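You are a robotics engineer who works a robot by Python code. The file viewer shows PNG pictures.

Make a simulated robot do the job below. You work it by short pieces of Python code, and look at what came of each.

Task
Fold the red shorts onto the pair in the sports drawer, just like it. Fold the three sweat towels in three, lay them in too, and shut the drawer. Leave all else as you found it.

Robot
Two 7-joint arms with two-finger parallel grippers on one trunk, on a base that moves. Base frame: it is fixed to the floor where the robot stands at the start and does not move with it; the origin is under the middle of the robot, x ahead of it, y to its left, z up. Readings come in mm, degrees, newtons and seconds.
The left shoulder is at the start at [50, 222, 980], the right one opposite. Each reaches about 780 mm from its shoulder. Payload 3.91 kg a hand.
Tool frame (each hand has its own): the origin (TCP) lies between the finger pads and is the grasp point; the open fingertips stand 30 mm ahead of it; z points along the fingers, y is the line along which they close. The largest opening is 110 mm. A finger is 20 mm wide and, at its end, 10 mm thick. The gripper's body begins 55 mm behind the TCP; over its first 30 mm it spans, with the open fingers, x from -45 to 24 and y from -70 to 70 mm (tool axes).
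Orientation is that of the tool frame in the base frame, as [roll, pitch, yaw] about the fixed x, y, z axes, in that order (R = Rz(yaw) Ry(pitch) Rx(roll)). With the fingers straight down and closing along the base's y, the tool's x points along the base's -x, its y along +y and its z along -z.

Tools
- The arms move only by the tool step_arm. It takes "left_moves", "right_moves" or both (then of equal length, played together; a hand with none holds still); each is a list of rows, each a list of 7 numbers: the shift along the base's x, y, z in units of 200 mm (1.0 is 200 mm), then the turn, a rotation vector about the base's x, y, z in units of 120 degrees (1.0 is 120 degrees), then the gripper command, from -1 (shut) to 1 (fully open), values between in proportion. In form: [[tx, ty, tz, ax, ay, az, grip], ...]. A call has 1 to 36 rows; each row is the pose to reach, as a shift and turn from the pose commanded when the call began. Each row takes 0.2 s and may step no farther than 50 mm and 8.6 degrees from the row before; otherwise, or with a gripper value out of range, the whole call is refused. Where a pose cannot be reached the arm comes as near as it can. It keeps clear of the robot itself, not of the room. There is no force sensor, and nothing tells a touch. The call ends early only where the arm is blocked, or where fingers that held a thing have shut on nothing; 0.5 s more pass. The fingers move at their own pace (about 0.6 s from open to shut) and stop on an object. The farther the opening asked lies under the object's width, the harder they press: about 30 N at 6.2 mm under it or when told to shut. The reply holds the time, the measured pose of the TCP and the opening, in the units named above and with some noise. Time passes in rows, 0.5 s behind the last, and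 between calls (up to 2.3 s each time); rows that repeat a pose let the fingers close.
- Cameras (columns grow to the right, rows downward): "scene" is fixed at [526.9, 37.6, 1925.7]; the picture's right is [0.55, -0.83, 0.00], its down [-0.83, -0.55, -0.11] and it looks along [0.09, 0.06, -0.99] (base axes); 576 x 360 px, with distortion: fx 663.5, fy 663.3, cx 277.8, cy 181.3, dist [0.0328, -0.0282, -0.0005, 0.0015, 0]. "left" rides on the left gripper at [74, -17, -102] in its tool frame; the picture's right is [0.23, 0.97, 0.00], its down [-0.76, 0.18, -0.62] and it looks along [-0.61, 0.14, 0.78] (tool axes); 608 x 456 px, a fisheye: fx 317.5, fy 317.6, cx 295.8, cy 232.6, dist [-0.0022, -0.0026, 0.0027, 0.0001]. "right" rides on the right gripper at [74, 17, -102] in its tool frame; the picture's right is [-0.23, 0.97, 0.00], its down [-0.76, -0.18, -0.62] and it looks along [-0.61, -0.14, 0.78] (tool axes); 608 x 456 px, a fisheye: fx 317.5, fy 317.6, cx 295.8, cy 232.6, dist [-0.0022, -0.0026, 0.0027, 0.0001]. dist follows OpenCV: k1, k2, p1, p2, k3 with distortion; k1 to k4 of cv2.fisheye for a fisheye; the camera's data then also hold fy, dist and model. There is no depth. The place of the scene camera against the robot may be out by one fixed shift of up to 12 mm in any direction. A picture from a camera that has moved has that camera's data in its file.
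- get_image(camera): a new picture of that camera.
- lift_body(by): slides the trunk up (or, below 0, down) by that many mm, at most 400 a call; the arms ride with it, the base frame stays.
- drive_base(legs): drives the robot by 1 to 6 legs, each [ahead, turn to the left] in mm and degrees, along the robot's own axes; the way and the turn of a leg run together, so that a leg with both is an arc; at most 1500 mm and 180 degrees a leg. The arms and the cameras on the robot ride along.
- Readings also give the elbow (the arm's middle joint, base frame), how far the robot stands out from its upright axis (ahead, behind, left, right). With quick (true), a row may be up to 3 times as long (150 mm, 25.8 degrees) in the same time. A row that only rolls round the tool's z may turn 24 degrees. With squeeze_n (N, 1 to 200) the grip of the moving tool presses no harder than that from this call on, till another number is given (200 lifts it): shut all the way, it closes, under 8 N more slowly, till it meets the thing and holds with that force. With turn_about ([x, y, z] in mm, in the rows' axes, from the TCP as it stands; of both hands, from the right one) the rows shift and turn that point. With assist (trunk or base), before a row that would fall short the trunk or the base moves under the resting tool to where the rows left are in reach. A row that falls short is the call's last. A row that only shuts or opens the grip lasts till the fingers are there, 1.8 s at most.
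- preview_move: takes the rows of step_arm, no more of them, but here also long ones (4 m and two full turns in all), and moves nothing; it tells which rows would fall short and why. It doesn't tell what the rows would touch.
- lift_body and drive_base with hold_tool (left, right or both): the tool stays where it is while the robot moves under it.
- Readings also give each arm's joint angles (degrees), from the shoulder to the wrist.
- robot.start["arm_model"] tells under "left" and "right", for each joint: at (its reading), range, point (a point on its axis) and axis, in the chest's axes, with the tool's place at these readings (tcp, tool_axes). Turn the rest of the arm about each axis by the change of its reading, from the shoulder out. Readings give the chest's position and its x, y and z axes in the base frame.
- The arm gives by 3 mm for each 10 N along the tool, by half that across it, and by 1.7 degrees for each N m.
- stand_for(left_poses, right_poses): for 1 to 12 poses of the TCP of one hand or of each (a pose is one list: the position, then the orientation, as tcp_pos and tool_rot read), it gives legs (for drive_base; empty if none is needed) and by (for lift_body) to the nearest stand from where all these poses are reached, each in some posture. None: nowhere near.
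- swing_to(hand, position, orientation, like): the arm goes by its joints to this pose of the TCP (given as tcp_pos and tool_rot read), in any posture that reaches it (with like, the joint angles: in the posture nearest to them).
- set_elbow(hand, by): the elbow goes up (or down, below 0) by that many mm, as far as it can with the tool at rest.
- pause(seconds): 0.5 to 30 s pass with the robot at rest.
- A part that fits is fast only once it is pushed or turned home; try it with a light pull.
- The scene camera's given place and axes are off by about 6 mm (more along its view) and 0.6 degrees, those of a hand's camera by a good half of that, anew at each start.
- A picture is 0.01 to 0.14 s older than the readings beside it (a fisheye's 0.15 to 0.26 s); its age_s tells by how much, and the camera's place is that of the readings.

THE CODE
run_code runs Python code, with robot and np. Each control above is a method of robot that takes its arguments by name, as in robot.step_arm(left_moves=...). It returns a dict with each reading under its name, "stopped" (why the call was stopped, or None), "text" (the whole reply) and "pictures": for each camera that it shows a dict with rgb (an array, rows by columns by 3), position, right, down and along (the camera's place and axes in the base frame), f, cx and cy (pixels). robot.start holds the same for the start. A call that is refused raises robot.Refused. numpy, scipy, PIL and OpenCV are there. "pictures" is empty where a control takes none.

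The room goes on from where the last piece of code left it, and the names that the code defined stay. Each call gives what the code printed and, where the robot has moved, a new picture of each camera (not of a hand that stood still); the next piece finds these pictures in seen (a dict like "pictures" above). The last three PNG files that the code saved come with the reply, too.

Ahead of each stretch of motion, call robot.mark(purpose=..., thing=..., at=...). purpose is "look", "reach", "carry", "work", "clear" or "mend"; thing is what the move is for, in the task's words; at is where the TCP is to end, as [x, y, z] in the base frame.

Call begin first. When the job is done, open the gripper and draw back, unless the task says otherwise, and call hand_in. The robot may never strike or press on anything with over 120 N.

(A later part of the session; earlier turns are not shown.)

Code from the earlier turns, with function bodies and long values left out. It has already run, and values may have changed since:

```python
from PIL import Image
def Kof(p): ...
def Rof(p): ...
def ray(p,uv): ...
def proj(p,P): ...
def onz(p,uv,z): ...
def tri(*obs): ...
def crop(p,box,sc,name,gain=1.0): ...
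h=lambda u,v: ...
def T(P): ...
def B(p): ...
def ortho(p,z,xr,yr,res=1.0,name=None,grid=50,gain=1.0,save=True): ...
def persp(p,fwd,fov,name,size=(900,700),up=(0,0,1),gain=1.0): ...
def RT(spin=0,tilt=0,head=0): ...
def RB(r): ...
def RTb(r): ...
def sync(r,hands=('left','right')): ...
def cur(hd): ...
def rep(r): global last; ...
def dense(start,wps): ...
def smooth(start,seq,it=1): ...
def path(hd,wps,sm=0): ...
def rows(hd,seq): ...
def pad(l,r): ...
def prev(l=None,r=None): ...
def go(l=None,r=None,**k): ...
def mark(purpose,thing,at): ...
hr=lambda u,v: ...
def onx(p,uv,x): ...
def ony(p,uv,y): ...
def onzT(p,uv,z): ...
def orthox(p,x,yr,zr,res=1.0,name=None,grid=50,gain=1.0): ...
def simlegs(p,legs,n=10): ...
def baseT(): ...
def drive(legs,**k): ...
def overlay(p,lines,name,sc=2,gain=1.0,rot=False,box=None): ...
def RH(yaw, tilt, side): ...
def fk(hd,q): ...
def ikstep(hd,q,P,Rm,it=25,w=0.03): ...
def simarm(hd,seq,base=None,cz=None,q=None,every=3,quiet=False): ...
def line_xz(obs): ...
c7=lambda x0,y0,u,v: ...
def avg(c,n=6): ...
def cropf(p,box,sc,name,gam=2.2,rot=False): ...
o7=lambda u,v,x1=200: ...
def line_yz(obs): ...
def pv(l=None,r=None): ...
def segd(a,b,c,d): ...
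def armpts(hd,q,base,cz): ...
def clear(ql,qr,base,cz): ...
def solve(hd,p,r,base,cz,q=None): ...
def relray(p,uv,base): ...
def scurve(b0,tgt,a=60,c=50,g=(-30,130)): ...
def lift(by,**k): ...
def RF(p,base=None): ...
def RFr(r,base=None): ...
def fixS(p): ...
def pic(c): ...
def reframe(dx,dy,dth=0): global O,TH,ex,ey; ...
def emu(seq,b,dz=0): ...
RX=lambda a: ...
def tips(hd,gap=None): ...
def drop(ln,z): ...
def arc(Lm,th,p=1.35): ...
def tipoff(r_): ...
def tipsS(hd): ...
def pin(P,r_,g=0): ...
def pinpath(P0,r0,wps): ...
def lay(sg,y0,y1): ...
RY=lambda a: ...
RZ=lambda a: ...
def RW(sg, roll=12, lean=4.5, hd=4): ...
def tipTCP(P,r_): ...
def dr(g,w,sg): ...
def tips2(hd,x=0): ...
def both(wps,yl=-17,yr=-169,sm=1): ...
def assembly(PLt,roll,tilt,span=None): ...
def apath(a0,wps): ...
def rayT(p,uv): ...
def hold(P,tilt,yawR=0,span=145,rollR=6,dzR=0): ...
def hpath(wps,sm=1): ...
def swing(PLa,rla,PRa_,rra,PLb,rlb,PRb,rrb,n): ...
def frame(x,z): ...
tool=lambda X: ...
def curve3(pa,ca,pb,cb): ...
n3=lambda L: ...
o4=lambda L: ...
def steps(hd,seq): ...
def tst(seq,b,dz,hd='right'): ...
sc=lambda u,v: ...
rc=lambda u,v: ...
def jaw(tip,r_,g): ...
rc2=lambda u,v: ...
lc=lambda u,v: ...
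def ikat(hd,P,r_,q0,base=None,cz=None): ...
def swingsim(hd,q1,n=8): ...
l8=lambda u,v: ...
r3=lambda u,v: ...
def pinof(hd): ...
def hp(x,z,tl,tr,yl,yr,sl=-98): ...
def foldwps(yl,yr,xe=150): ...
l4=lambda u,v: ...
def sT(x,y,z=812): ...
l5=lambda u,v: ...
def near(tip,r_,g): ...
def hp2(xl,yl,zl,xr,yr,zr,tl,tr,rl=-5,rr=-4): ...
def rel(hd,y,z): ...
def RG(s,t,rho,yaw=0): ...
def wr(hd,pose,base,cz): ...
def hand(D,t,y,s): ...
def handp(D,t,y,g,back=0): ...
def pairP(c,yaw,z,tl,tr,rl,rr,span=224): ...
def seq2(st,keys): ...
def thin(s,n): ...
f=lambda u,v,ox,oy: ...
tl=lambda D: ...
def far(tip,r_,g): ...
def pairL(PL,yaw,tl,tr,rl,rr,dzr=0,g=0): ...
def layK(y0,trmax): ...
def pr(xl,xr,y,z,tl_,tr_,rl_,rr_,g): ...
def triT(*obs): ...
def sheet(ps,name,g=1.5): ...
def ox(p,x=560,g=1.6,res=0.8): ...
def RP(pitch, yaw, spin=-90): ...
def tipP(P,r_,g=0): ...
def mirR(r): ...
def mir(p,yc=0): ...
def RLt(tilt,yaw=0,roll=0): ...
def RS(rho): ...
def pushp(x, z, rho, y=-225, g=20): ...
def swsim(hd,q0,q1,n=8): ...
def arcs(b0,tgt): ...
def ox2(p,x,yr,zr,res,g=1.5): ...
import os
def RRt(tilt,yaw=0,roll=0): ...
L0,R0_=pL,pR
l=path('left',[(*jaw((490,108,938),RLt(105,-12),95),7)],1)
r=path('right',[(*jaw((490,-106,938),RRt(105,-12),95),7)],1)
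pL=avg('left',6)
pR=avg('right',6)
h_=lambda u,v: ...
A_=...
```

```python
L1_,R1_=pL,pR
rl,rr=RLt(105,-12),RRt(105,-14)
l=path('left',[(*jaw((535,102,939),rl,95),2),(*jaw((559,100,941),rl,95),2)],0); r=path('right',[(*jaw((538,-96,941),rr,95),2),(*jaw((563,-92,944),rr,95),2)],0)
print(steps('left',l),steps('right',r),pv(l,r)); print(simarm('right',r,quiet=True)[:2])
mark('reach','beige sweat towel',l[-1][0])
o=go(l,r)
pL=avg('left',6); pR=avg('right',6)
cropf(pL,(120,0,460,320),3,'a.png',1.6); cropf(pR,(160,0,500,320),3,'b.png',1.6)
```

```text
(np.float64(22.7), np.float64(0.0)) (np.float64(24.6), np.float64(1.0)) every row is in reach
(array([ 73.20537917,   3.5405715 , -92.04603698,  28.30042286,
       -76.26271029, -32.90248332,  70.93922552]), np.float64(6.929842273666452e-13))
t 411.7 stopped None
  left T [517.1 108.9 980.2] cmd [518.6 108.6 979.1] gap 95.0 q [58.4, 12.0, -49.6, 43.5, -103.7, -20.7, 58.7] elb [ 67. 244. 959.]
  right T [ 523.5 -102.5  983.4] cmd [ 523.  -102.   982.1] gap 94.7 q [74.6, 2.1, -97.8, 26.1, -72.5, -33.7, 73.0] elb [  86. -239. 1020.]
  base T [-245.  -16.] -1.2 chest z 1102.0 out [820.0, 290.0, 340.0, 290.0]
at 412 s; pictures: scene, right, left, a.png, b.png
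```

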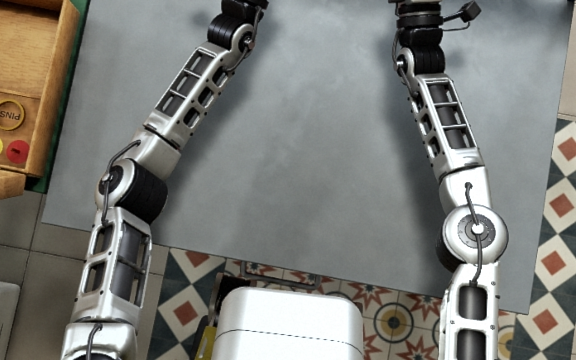

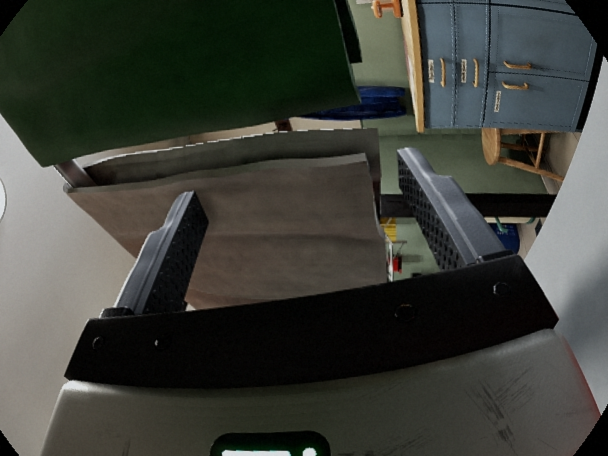

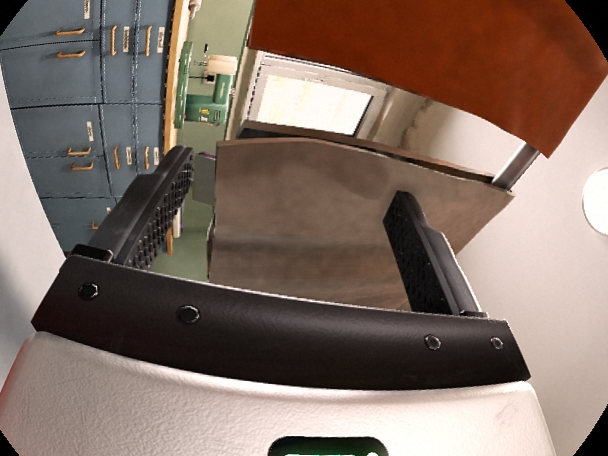

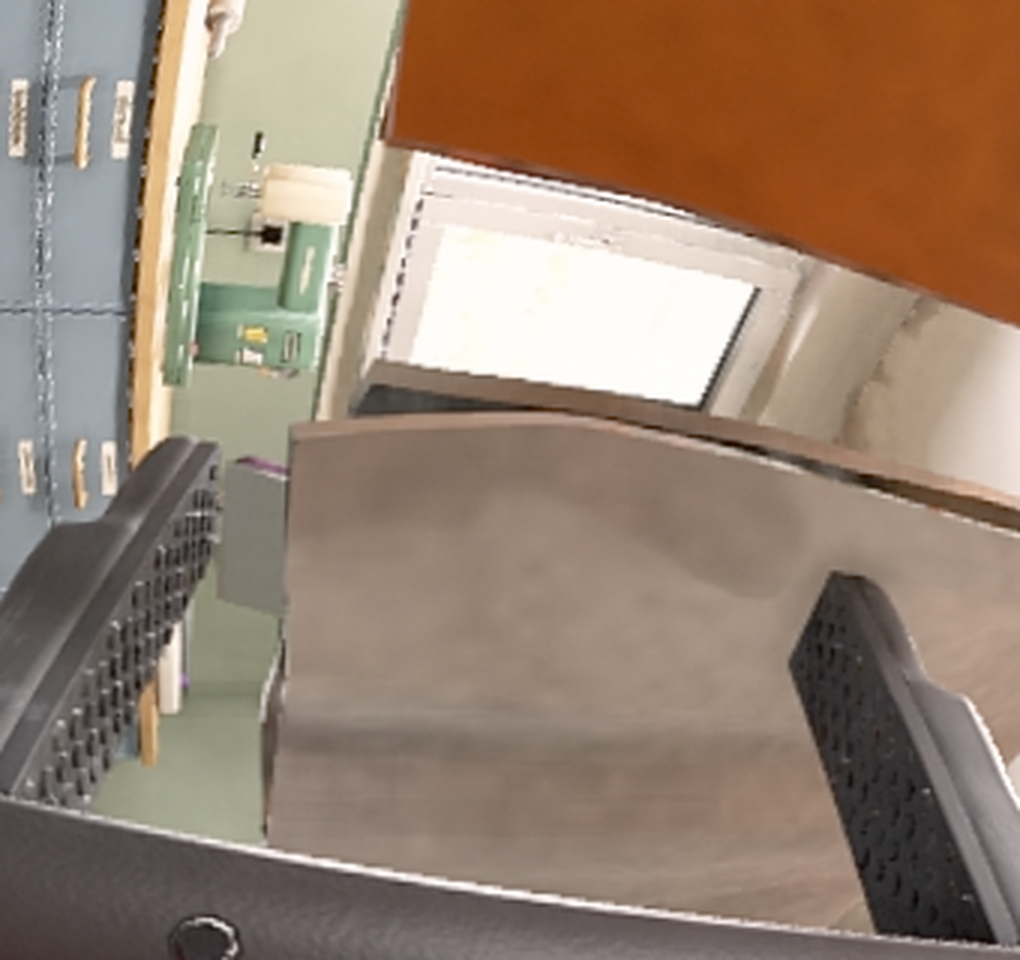

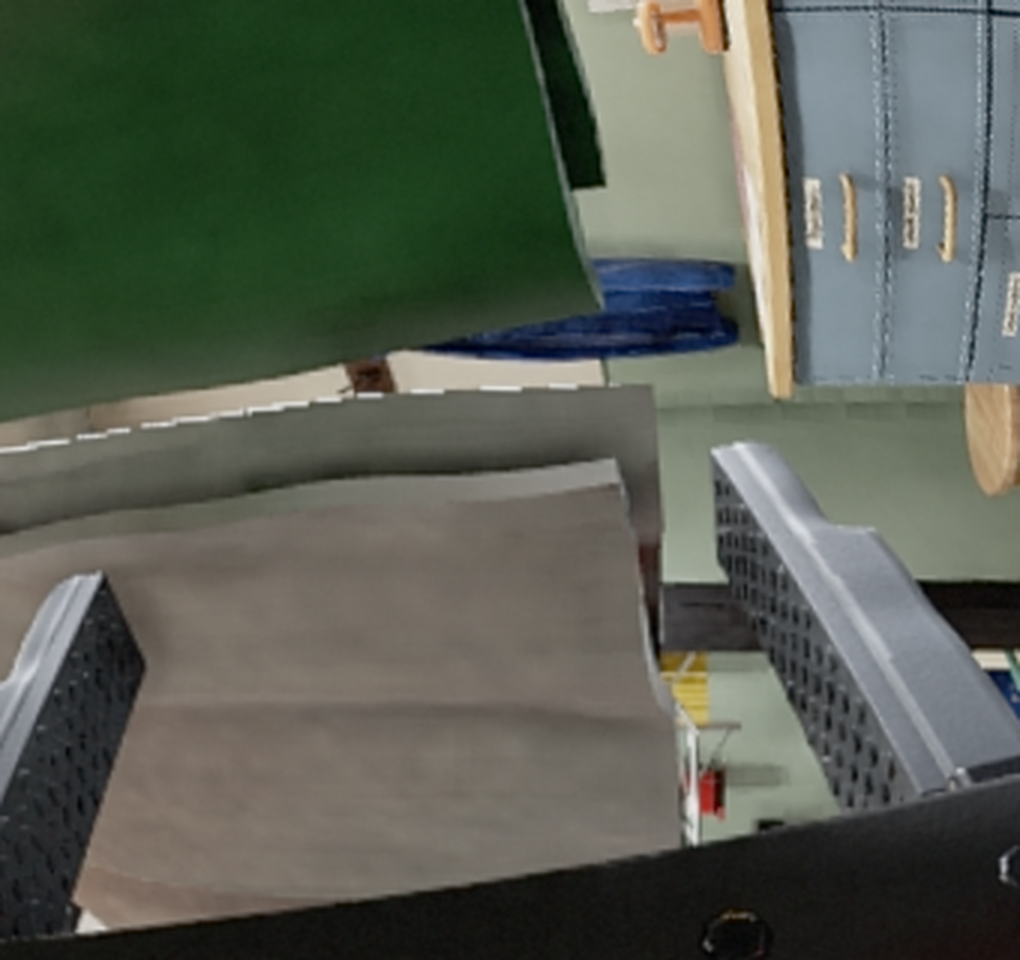

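```python
cL=lambda u,v:(120+u/3-.5,v/3-.5); cR=lambda u,v:(160+u/3-.5,v/3-.5)
print('FL',triT((pL,cL(291,425)),(L1_,h_(442,171))),'BL',triT((pL,cL(373,361)),(L1_,h_(478,151))))
print('FR',triT((pR,cR(616,459)),(R1_,h_(722,199))),'BR',triT((pR,cR(653,386)),(R1_,h_(738,177))))
print('FL front face at y=122',T(ony(pL,cL(292,438),0))if False else '')
def onyT(p,uv,y):
    o_=T(p['position']); d=T(p['position']+ray(p,uv)[0])-o_; return o_+d*(y-o_[1])/d[1]
def onxT(p,uv,x):
    o_=T(p['position']); d=T(p['position']+ray(p,uv)[0])-o_; return o_+d*(x-o_[0])/d[0]
for y in(120,123,126): print(y,onyT(pL,cL(292,438),y).round(1),onyT(pL,cL(291,425),y).round(1),onyT(pL,cL(373,361),y).round(1))
for y in(-109,-112): print(y,onyT(pR,cR(621,485),y).round(1),onyT(pR,cR(616,459),y).round(1),onyT(pR,cR(653,386),y).round(1))
overlay(pL,tips2('left'),'a.png',3,1.6,box=(120,100,460,280))
```

```text
FL (array([544., 126., 948.]), [0.7, 0.7]) BL (array([563., 126., 961.]), [0.3, 0.3])
FR (array([ 554., -111.,  957.]), [0.8, 0.8]) BR (array([ 574., -108.,  953.]), [1.0, 1.0])
FL front face at y=122 
120 [549.3 120.  948.6] [552.4 120.  948.6] [571.6 120.  962. ]
123 [545.2 123.  948.2] [548.2 123.  948.1] [566.7 123.  961.1]
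126 [541.2 126.  947.8] [544.1 126.  947.7] [561.9 126.  960.1]
-109 [ 549.9 -109.   955.8] [ 555.6 -109.   956.8] [ 572.8 -109.   951.6]
-112 [ 546.5 -112.   955.3] [ 552.  -112.   956.2] [ 568.6 -112.   951.2]
at 412 s; pictures: a.png
```

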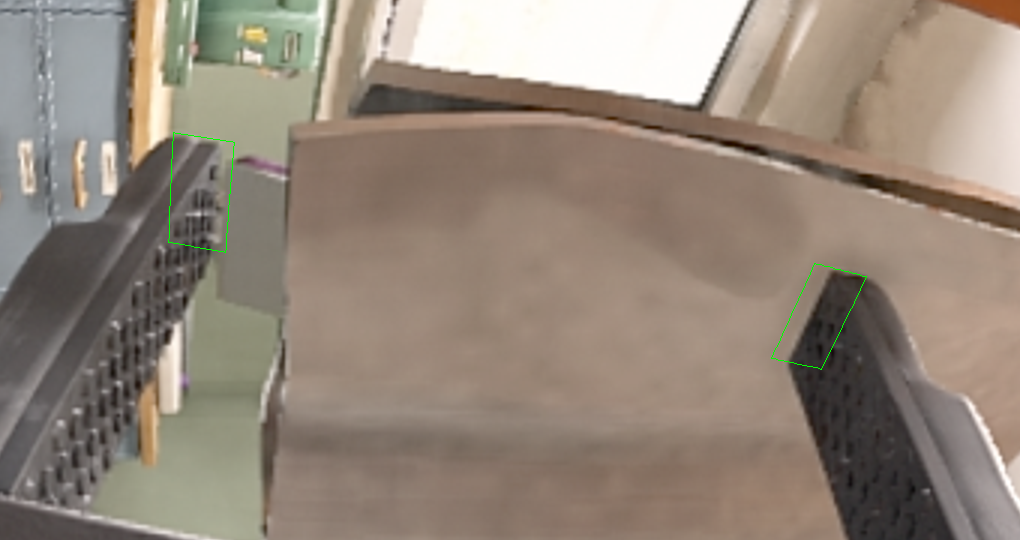

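```python
l=[jaw(p,rl,g) for p,g in [((564,103,945),95),((566,103,951),95),((566,103,957),95),((559,103,962),88),((547,103,969),76),((535,103,977),62),((524,103,986),48)]]
r=[jaw(p,rr,g) for p,g in [((563,-93,957),95),((568,-93,959),95),((568,-93,965),95),((561,-93,970),88),((549,-93,976),76),((537,-93,983),62),((526,-93,991),48)]]
print(steps('left',l),steps('right',r),pv(l,r))
mark('reach','beige sweat towel',l[-1][0])
if 'every row' in pv(l,r):
    o=go(l,r)
    pL=avg('left',6); pR=avg('right',6)
    cropf(pL,(120,20,460,320),3,'a.png',1.6); cropf(pR,(160,20,500,320),3,'b.png',1.6)
```

```text
(np.float64(10.6), np.float64(0.0)) (np.float64(13.0), np.float64(0.0)) every row is in reach
t 413.7 stopped None
  left T [ 488.1  111.  1002.9] cmd [ 489.6  110.3 1001.4] gap 47.9 q [47.7, 11.1, -30.1, 61.7, -83.0, -10.2, 20.6] elb [ 39. 245. 916.]
  right T [ 492.5 -102.  1006.8] cmd [ 491.9 -101.5 1006.4] gap 45.0 q [74.8, 14.3, -90.9, 52.3, -57.7, -36.5, 47.9] elb [  80. -302. 1023.]
  base T [-245.  -16.] -1.2 chest z 1100.7 out [780.0, 290.0, 340.0, 340.0]
at 414 s; pictures: scene, right, left, a.png, b.png
```

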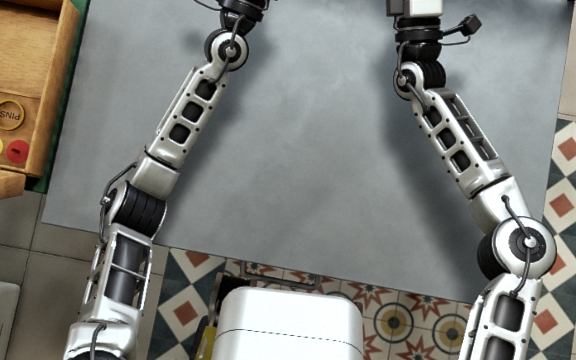

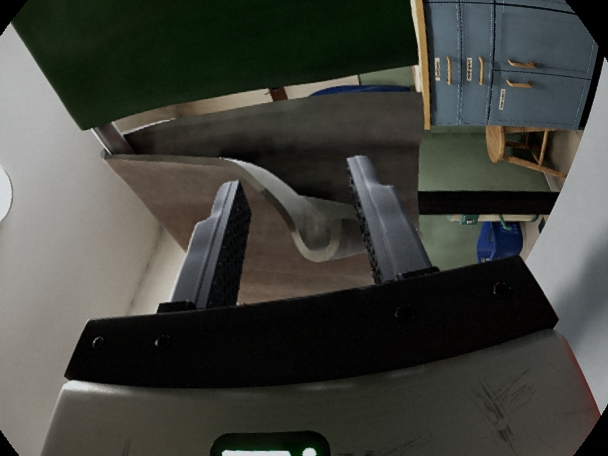

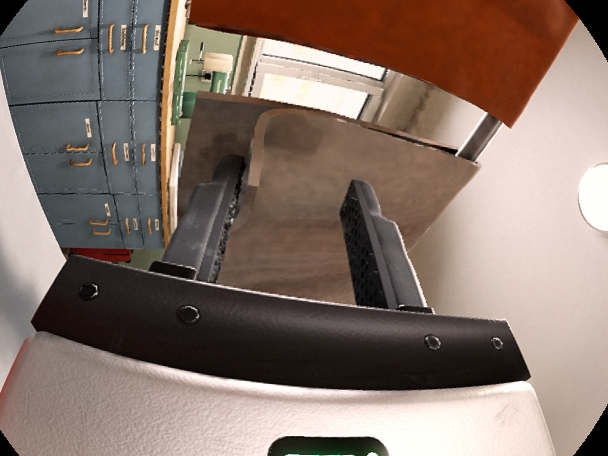

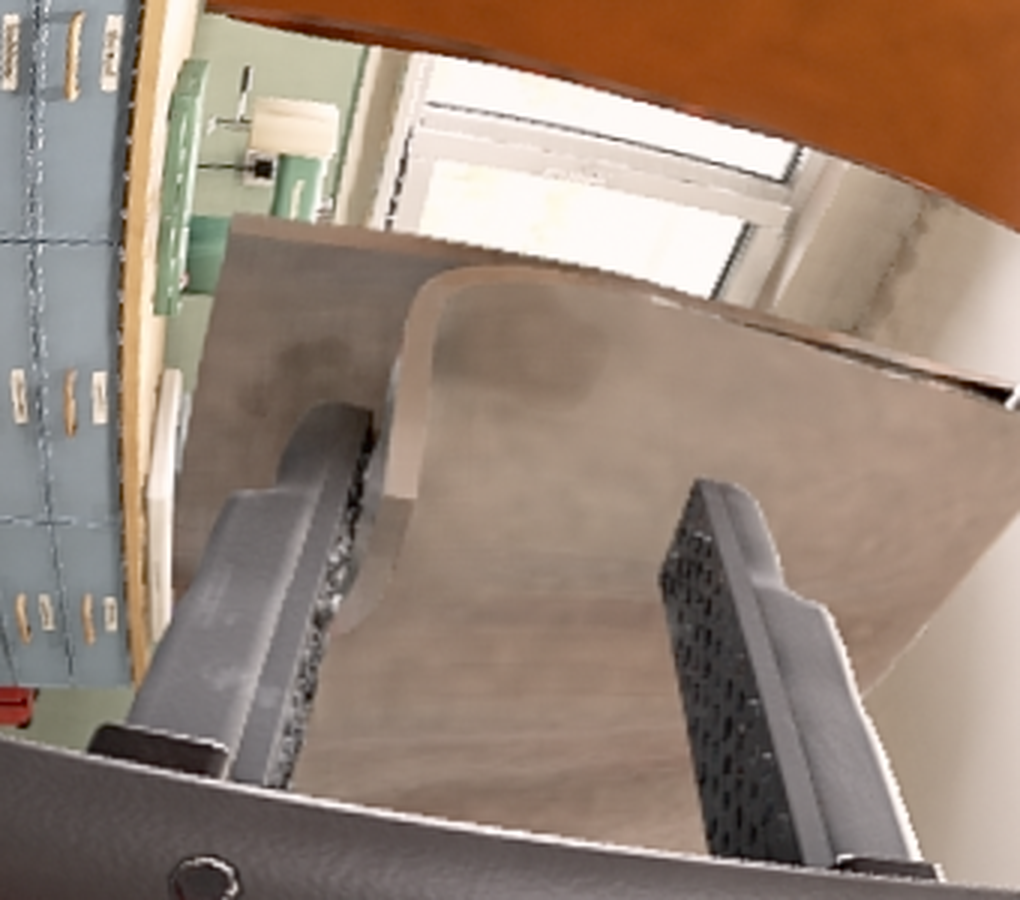

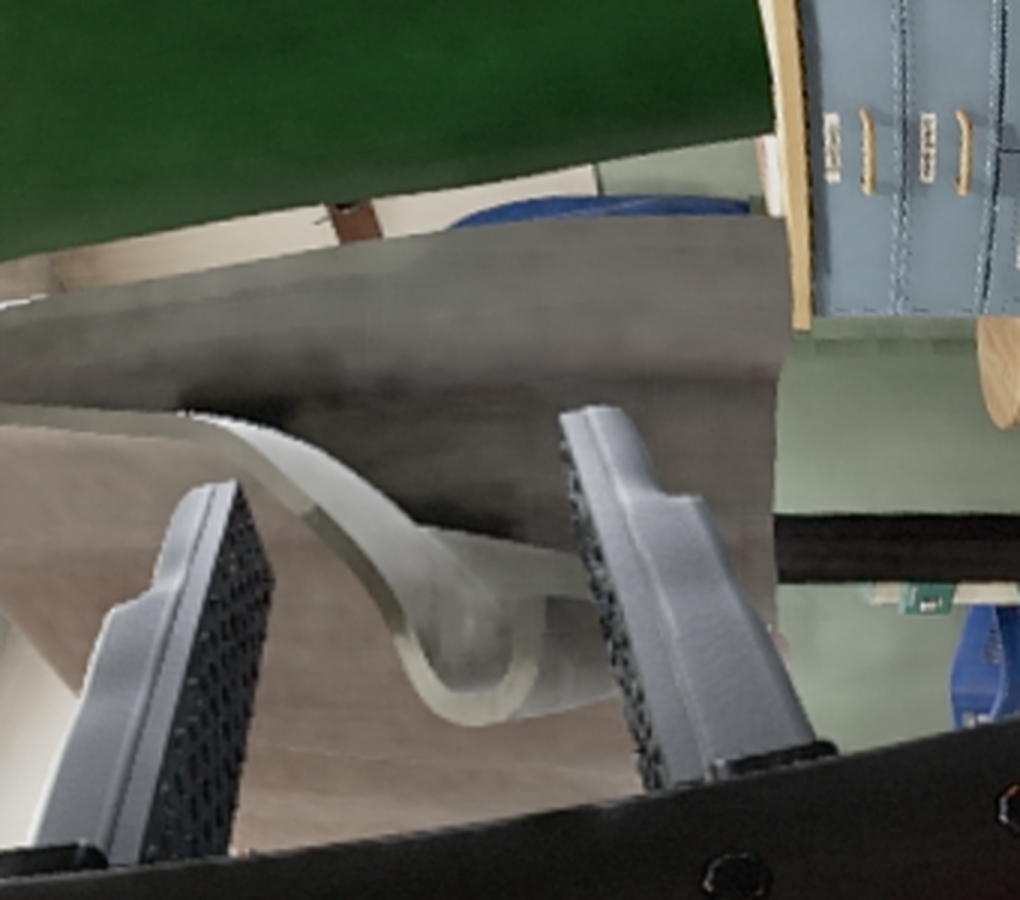

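```python
l=[jaw(p,rl,g) for p,g in [((520,103,987),34),((515,103,988),20),((509,103,989),8),((503,103,991),0),((497,103,994),0)]]
r=[jaw(p,rr,g) for p,g in [((522,-93,981),48),((515,-93,972),48),((508,-93,973),48),((501,-93,980),48),((496,-93,991),48)]]
print(steps('left',l),steps('right',r),pv(l,r))
mark('reach','beige sweat towel',l[-1][0])
o=go(l,r)
pL=avg('left',6); pR=avg('right',6)
cropf(pL,(120,20,460,320),3,'a.png',1.6); cropf(pR,(160,20,500,320),3,'b.png',1.6)
```

```text
(np.float64(6.7), np.float64(0.0)) (np.float64(12.1), np.float64(0.0)) every row is in reach
t 416.4 stopped None
  left T [467.4 109.9 987.3] cmd [468.7 109.  986.2] gap 3.2 q [42.3, 11.6, -28.3, 67.7, -79.1, -10.8, 14.3] elb [ 21. 247. 896.]
  right T [ 462.1 -101.4 1006.5] cmd [ 461.9 -101.5 1006.4] gap 48.2 q [74.2, 19.9, -91.6, 65.0, -51.6, -41.6, 40.0] elb [  73. -331. 1023.]
  base T [-245.  -16.] -1.2 chest z 1100.9 out [750.0, 290.0, 340.0, 370.0]
at 416 s; pictures: scene, right, left, a.png, b.png
```

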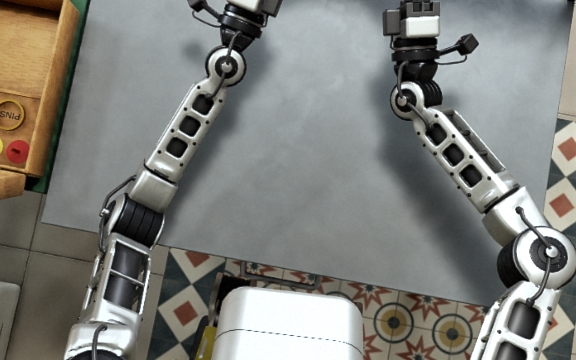

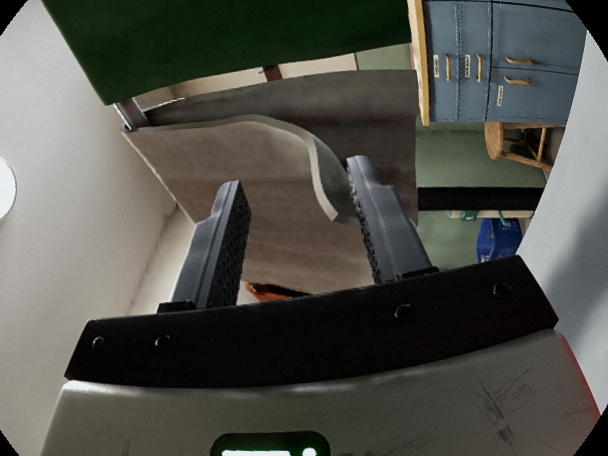

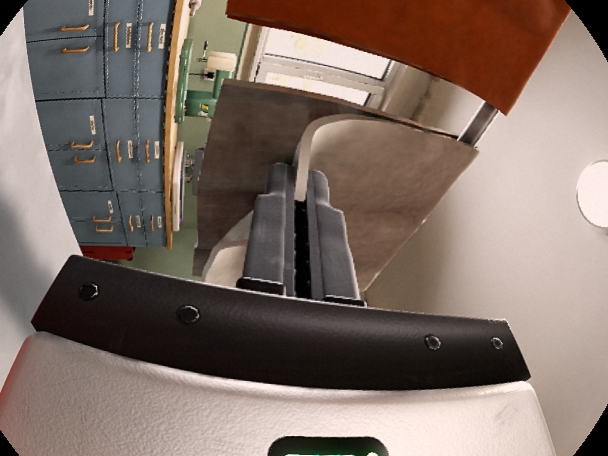

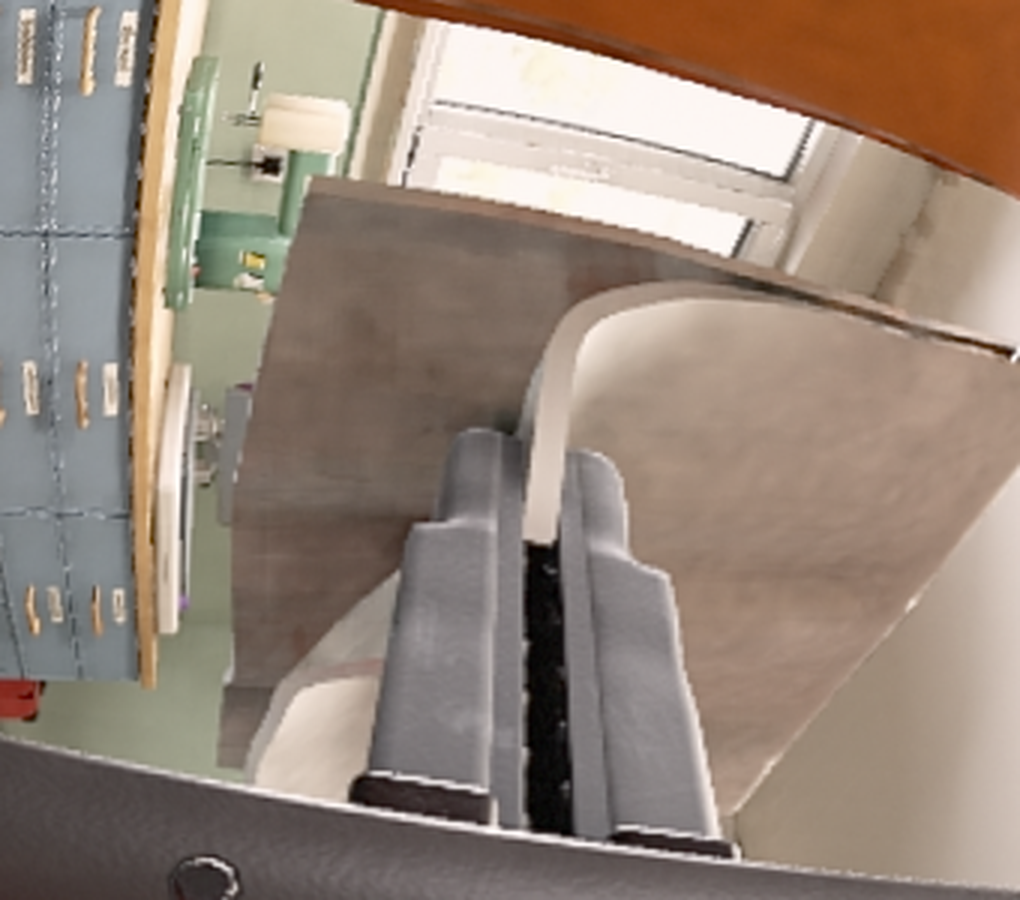

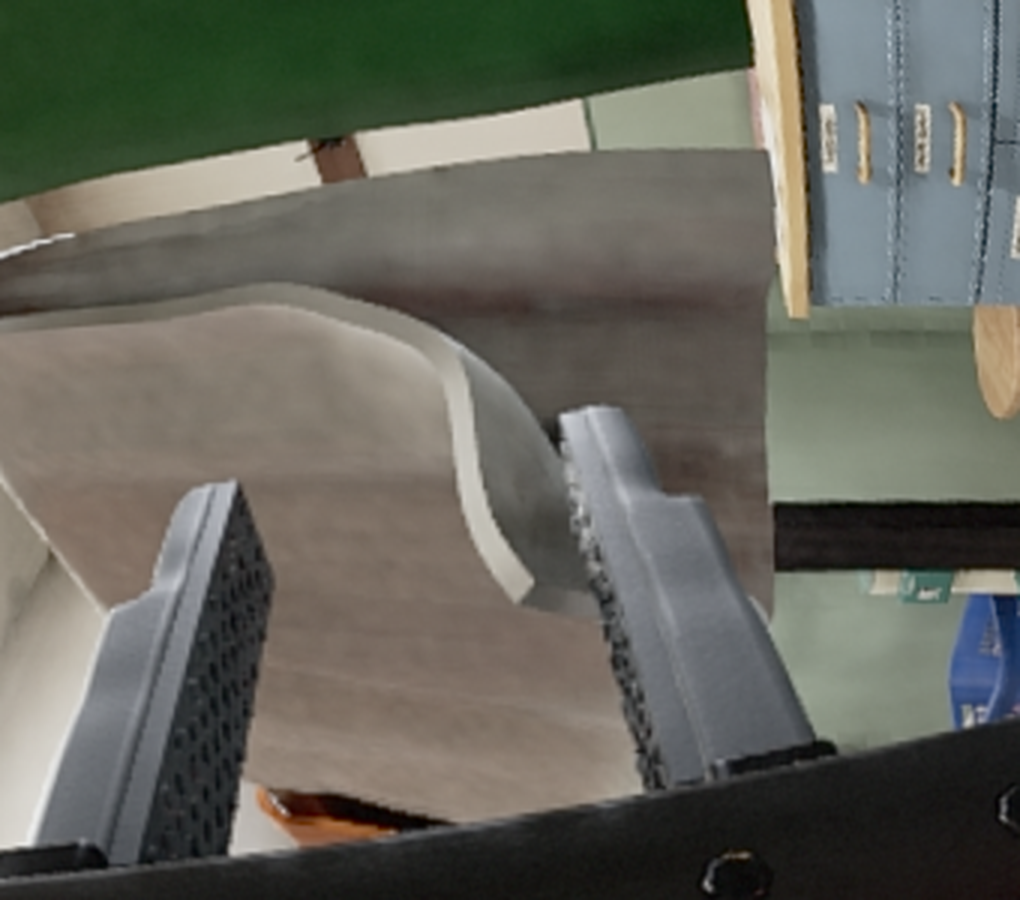

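```python
r=[jaw(p,rr,g) for p,g in [((496,-94,992),34),((496,-94,993),20),((496,-94,994),8),((496,-94,994),0),((496,-94,994),0)]]
mark('reach','beige sweat towel',r[-1][0])
o=go(None,r)
pL=avg('left',6); pR=avg('right',6)
cropf(pL,(120,20,460,320),3,'a.png',1.6); cropf(pR,(160,20,500,320),3,'b.png',1.6)
```

```text
t 417.5 stopped None
  left T [467.5 109.9 987.4] cmd [468.7 109.  986.2] gap 3.2 q [42.3, 11.6, -28.3, 67.7, -79.1, -10.8, 14.3] elb [ 21. 247. 896.]
  right T [ 468.1 -101.   986.6] cmd [ 467.9 -101.   986.2] gap 2.9 q [72.5, 17.9, -91.9, 60.5, -55.4, -41.0, 44.0] elb [  73. -321. 1013.]
  base T [-245.  -16.] -1.2 chest z 1101.0 out [750.0, 290.0, 340.0, 360.0]
at 418 s; pictures: scene, right, a.png, b.png
```

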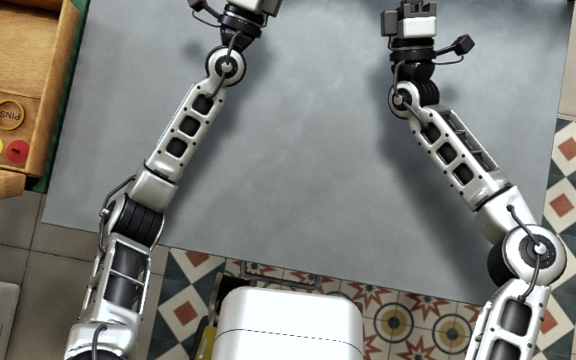

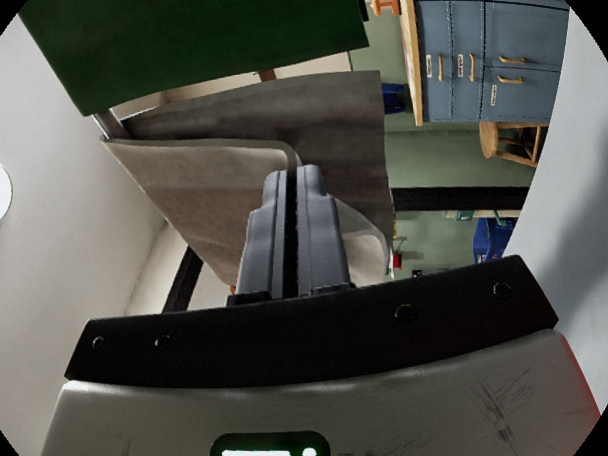

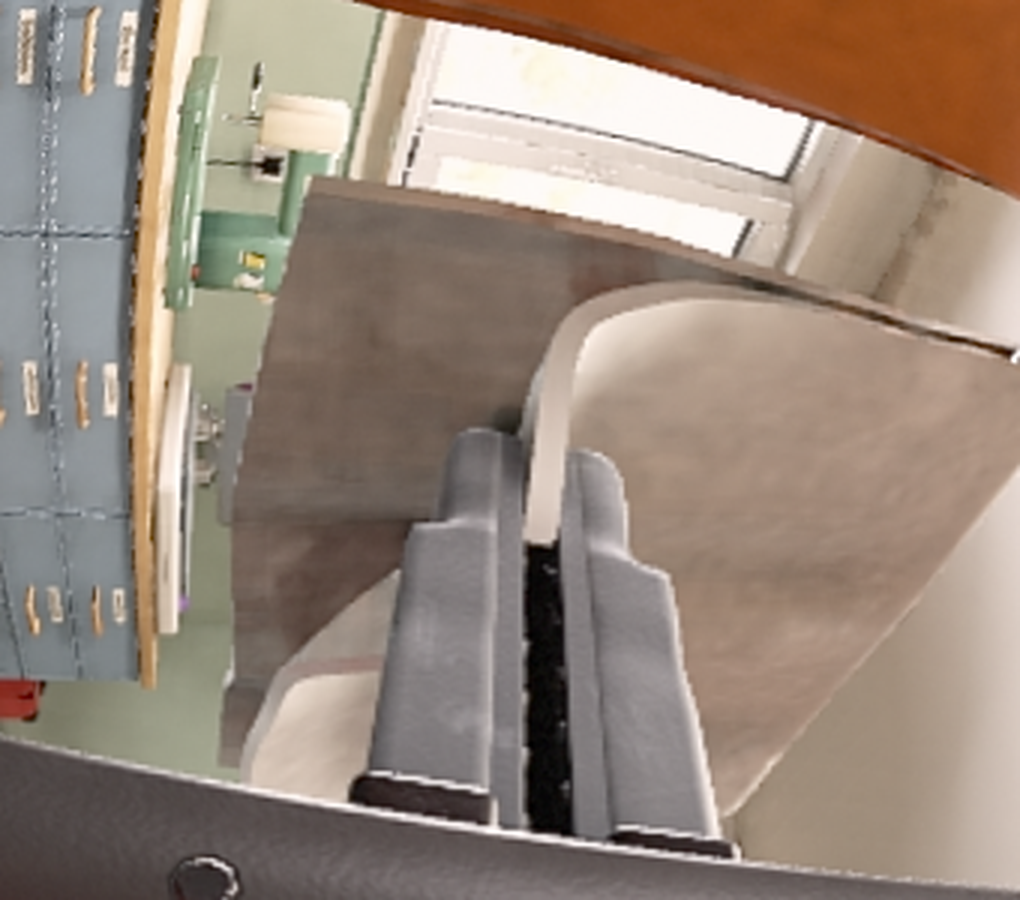

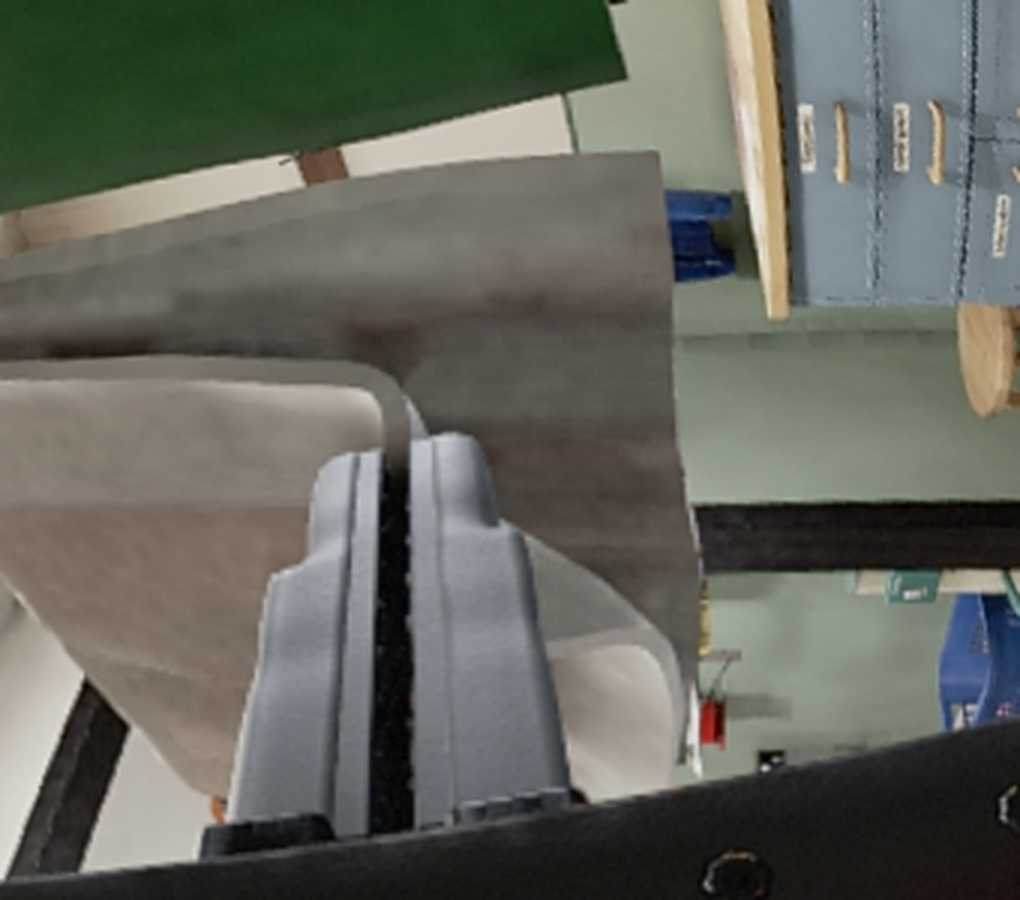

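```python
def tw(x,z,tilt,Y,span,roll=-10,g=0,dxr=0,dzr=0):
    a=pin((x,Y+span/2,z),RLt(tilt,0,roll),g); b=mir(pin((x+dxr,Y+span/2,z+dzr),RLt(tilt,0,roll),g),Y); return a,b
def liftoff(Y0,sp0,Y1,sp1,x0=495,z0=994):
    P=[(x0-22,z0+12,104),(438,1038,102),(410,1075,100),(390,1118,98),(380,1164,97),(378,1210,97),(382,1256,98),(388,1302,100),(394,1348,102),(399,1394,104),(402,1440,106),(403,1484,108),(402,1518,110),(398,1534,110),
       (391,1518,105),(381,1480,98),(369,1438,91),(357,1396,84),(347,1354,77),(339,1316,70),(333,1288,64),(330,1274,60)]
    K=[]
    for i,(x,z,t) in enumerate(P):
        K.append(tw(x,z,t,np.interp(i,[8,21],[Y0,Y1]),np.interp(i,[-1,3],[sp0,sp1])))
    return [k[0] for k in K],[k[1] for k in K]
print(pinof('left')[0],pinof('right')[0])
l,r=liftoff(4.5,199,-30,210)
print(steps('left',l),steps('right',r),pv(l,r))
q,w,E=simarm('left',l,every=3); q,w,E=simarm('right',r,every=3)
```

```text
[493.22072788 103.80330909 992.96472382] [492.2510652  -94.93471443 992.96472382]
(np.float64(48.3), np.float64(7.0)) (np.float64(48.3), np.float64(7.0)) every row is in reach
0 [ 448.  110. 1000.] [ 43.  18. -37.  77. -55. -20.  -5.] err 0 0 elb [ 18. 279. 901.]
3 [ 365.  114. 1114.] [ 55.  35. -47. 109. -10. -49. -30.] err 0 0 elb [ 27. 360. 968.]
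6 [ 357.  114. 1252.] [ 76.  33. -46. 105.  11. -60. -41.] err 0 0 elb [  65.  350. 1051.]
9 [ 374.  111. 1388.] [ 94.  25. -45.  86.  19. -55. -50.] err 0 0 elb [  86.  313. 1134.]
12 [ 378.  103. 1509.] [111.  15. -46.  60.  24. -46. -60.] err 0 0 elb [  78.  263. 1218.]
15 [ 356.   95. 1476.] [111.  17. -46.  68.  31. -62. -59.] err 0 0 elb [  75.  272. 1219.]
18 [ 322.   87. 1360.] [105.  23. -48.  86.  42. -84. -49.] err 0 0 elb [  78.  303. 1187.]
21 [ 308.   80. 1287.] [105.  25. -54.  89.  56. -92. -42.] err 0 0 elb [  75.  313. 1185.]
0 [ 448. -101. 1000.] [ 72.  22. -90.  71. -45. -46.  28.] err 0 0 elb [  69. -336. 1014.]
3 [ 365. -105. 1114.] [ 82.  34. -83. 104. -12. -57.  -1.] err 0 0 elb [  52. -396. 1070.]
6 [ 357. -105. 1252.] [ 98.  33. -76. 101.  11. -58. -16.] err 0 0 elb [  56. -388. 1141.]
9 [ 374. -108. 1388.] [110.  25. -71.  81.  21. -50. -28.] err 0 0 elb [  58. -353. 1200.]
12 [ 378. -116. 1509.] [121.  15. -68.  56.  31. -39. -44.] err 0 0 elb [  47. -303. 1257.]
15 [ 356. -124. 1476.] [121.  19. -66.  65.  42. -54. -48.] err 0 0 elb [  41. -325. 1255.]
18 [ 322. -132. 1360.] [115.  28. -65.  85.  54. -74. -42.] err 0 0 elb [  39. -369. 1224.]
21 [ 308. -140. 1287.] [113.  31. -67.  88.  66. -82. -41.] err 0 0 elb [  37. -382. 1213.]
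at 418 s; pictures: scene
```

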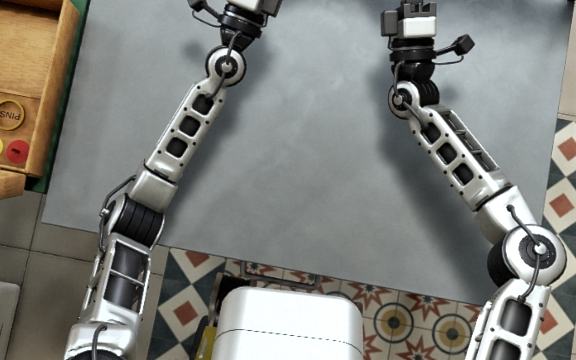

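```python
mark('carry','beige sweat towel',l[-1][0])
o=go(l,r)
pL=avg('left',1); pR=avg('right',1); pS=avg('scene',1)
cropf(pL,(0,0,608,456),2,'a.png',1.5); cropf(pR,(0,0,608,456),2,'b.png',1.5); cropf(pS,(0,0,576,360),2,'c.png',1.3)
```

```text
t 422.6 stopped None
  left T [ 305.8   80.7 1287.6] cmd [ 307.8   79.5 1286.8] gap 2.9 q [99.7, 21.9, -44.9, 89.3, 48.8, -97.8, -46.0] elb [  86.  294. 1163.]
  right T [ 308.  -139.8 1287.2] cmd [ 307.8 -139.5 1286.8] gap 2.5 q [122.2, 32.7, -80.2, 87.6, 73.9, -74.4, -37.8] elb [  15. -391. 1244.]
  base T [-245.  -16.] -1.2 chest z 1101.7 out [590.0, 290.0, 390.0, 430.0]
at 425 s; pictures: scene, right, left, a.png, b.png, c.png
```

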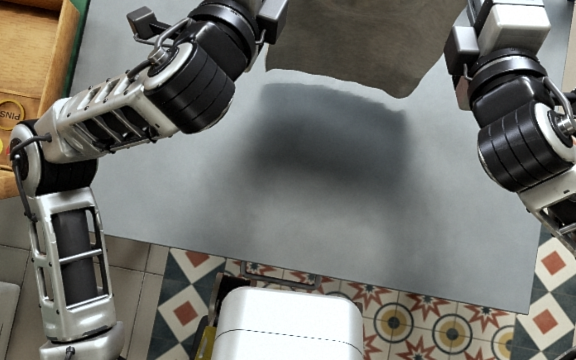

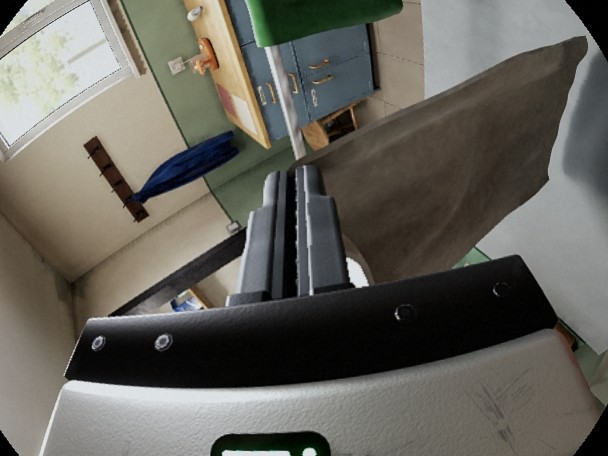

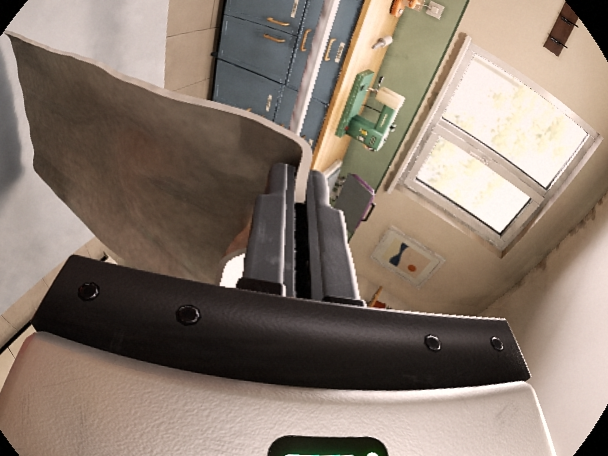

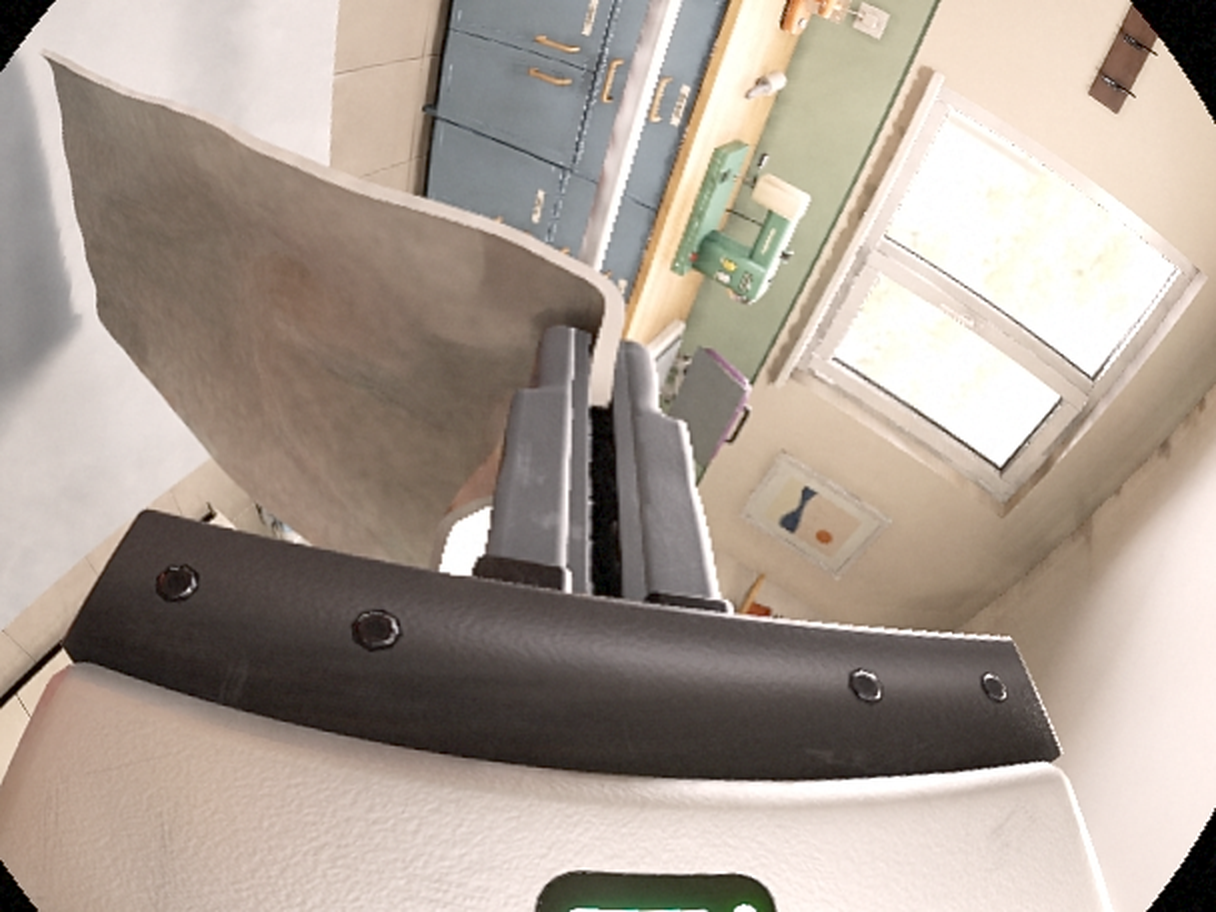

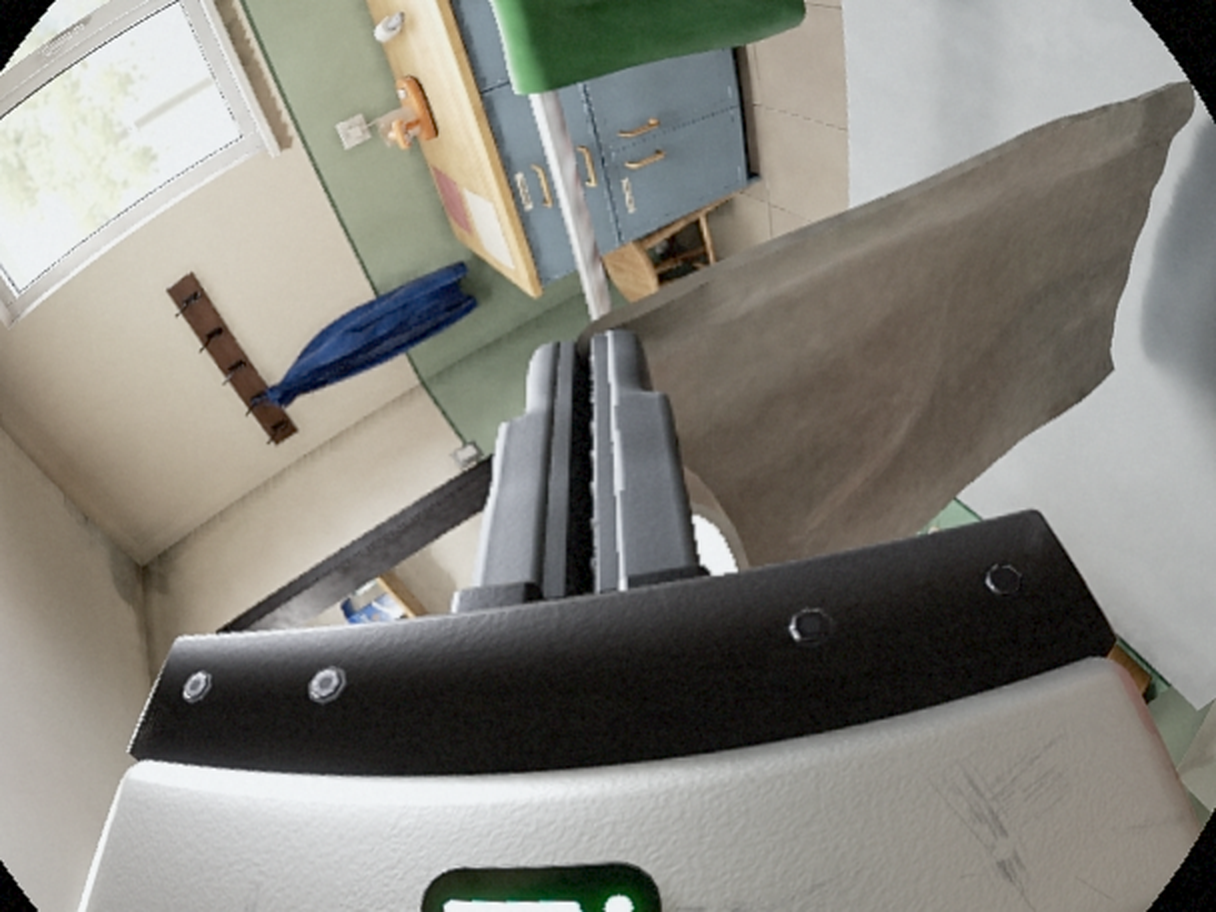

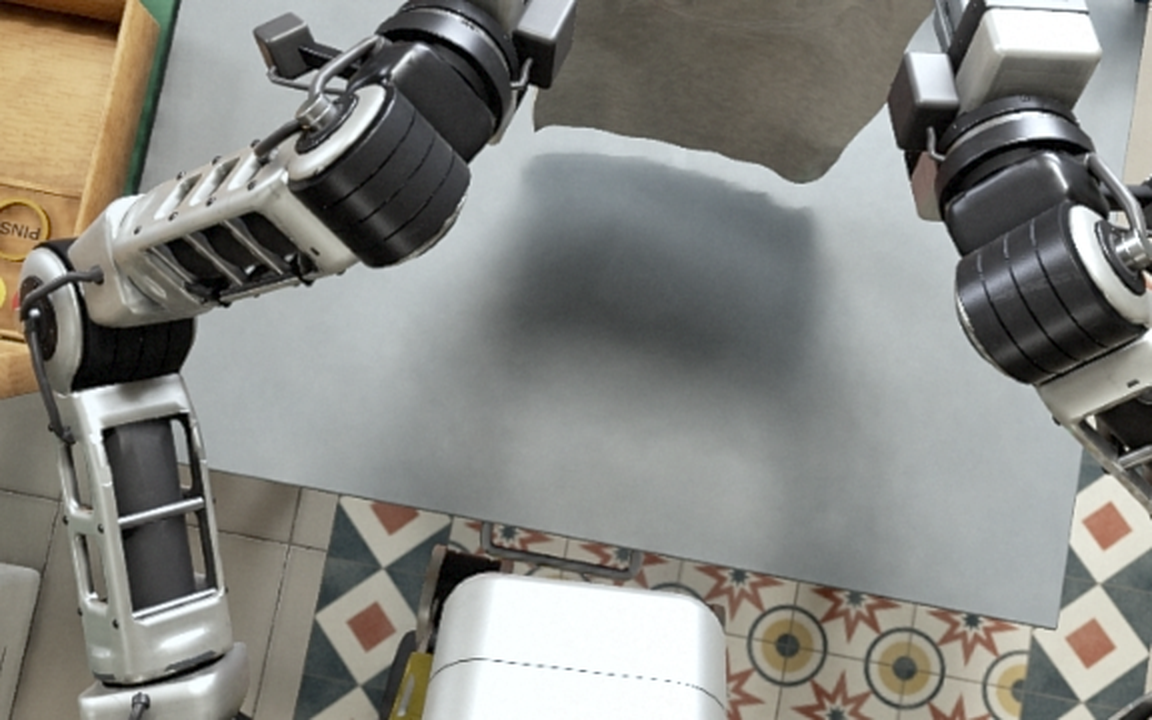

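```python
print('tail left',triT((pL,h_(45,52)),(pR,h_(1113,370))),triT((pS,h_(536,130)),(pR,h_(1113,370))))
print('tail right',triT((pL,h_(100,320)),(pR,h_(1191,88))))
pL=avg('left',1); pR=avg('right',1); pS=avg('scene',1)
cropf(pS,(220,0,500,140),4,'c.png',1.3)
```

```text
tail left (array([316.,  94., 861.]), [18.4, 18.4]) (array([306.,  82., 877.]), [11.6, 11.6])
tail right (array([ 321., -136.,  837.]), [18.6, 18.6])
at 426 s; pictures: c.png
```

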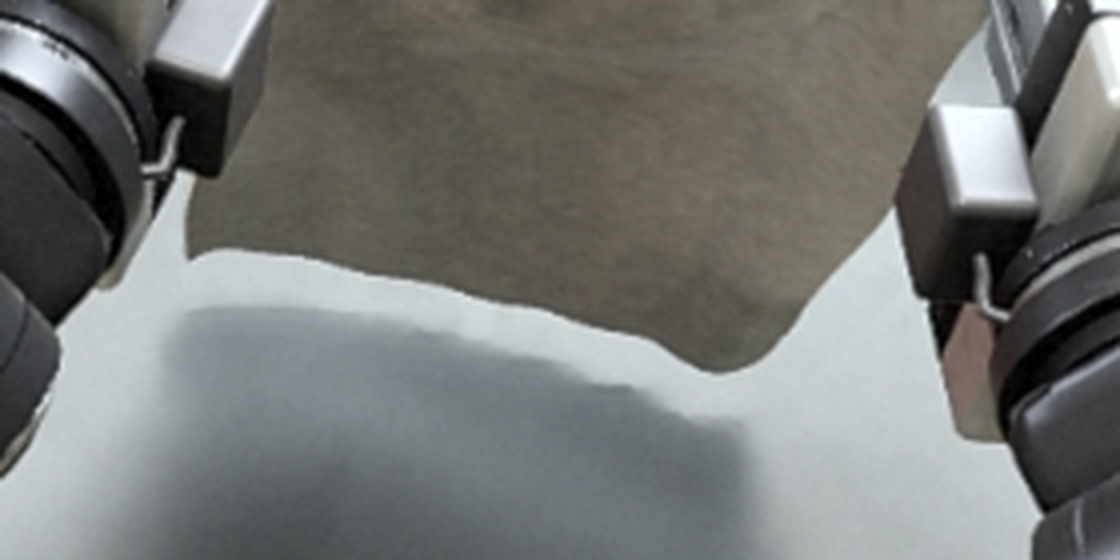

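```python
ps=[pic('right') for _ in range(1)]+[pic('left')]
cropf(ps[0],(440,0,608,240),4,'a.png',1.5); cropf(ps[1],(0,0,168,240),4,'b.png',1.5)
pR,pL=ps
print(T(pR['position']),T(pL['position']))
for y in(88,93,98): print(y,onyT(pR,(556,183),y).round(0))
for y in(-143,-148,-153): print(y,onyT(pL,(45,160),y).round(0))
```

```text
[ 224.31413922 -230.05390871 1315.7       ] [ 222.14182889  170.83373274 1316.3       ]
88 [298.  88. 859.]
93 [300.  93. 852.]
98 [301.  98. 845.]
-143 [ 336. -143.  821.]
-148 [ 338. -148.  813.]
-153 [ 340. -153.  805.]
at 426 s; pictures: a.png, b.png
```

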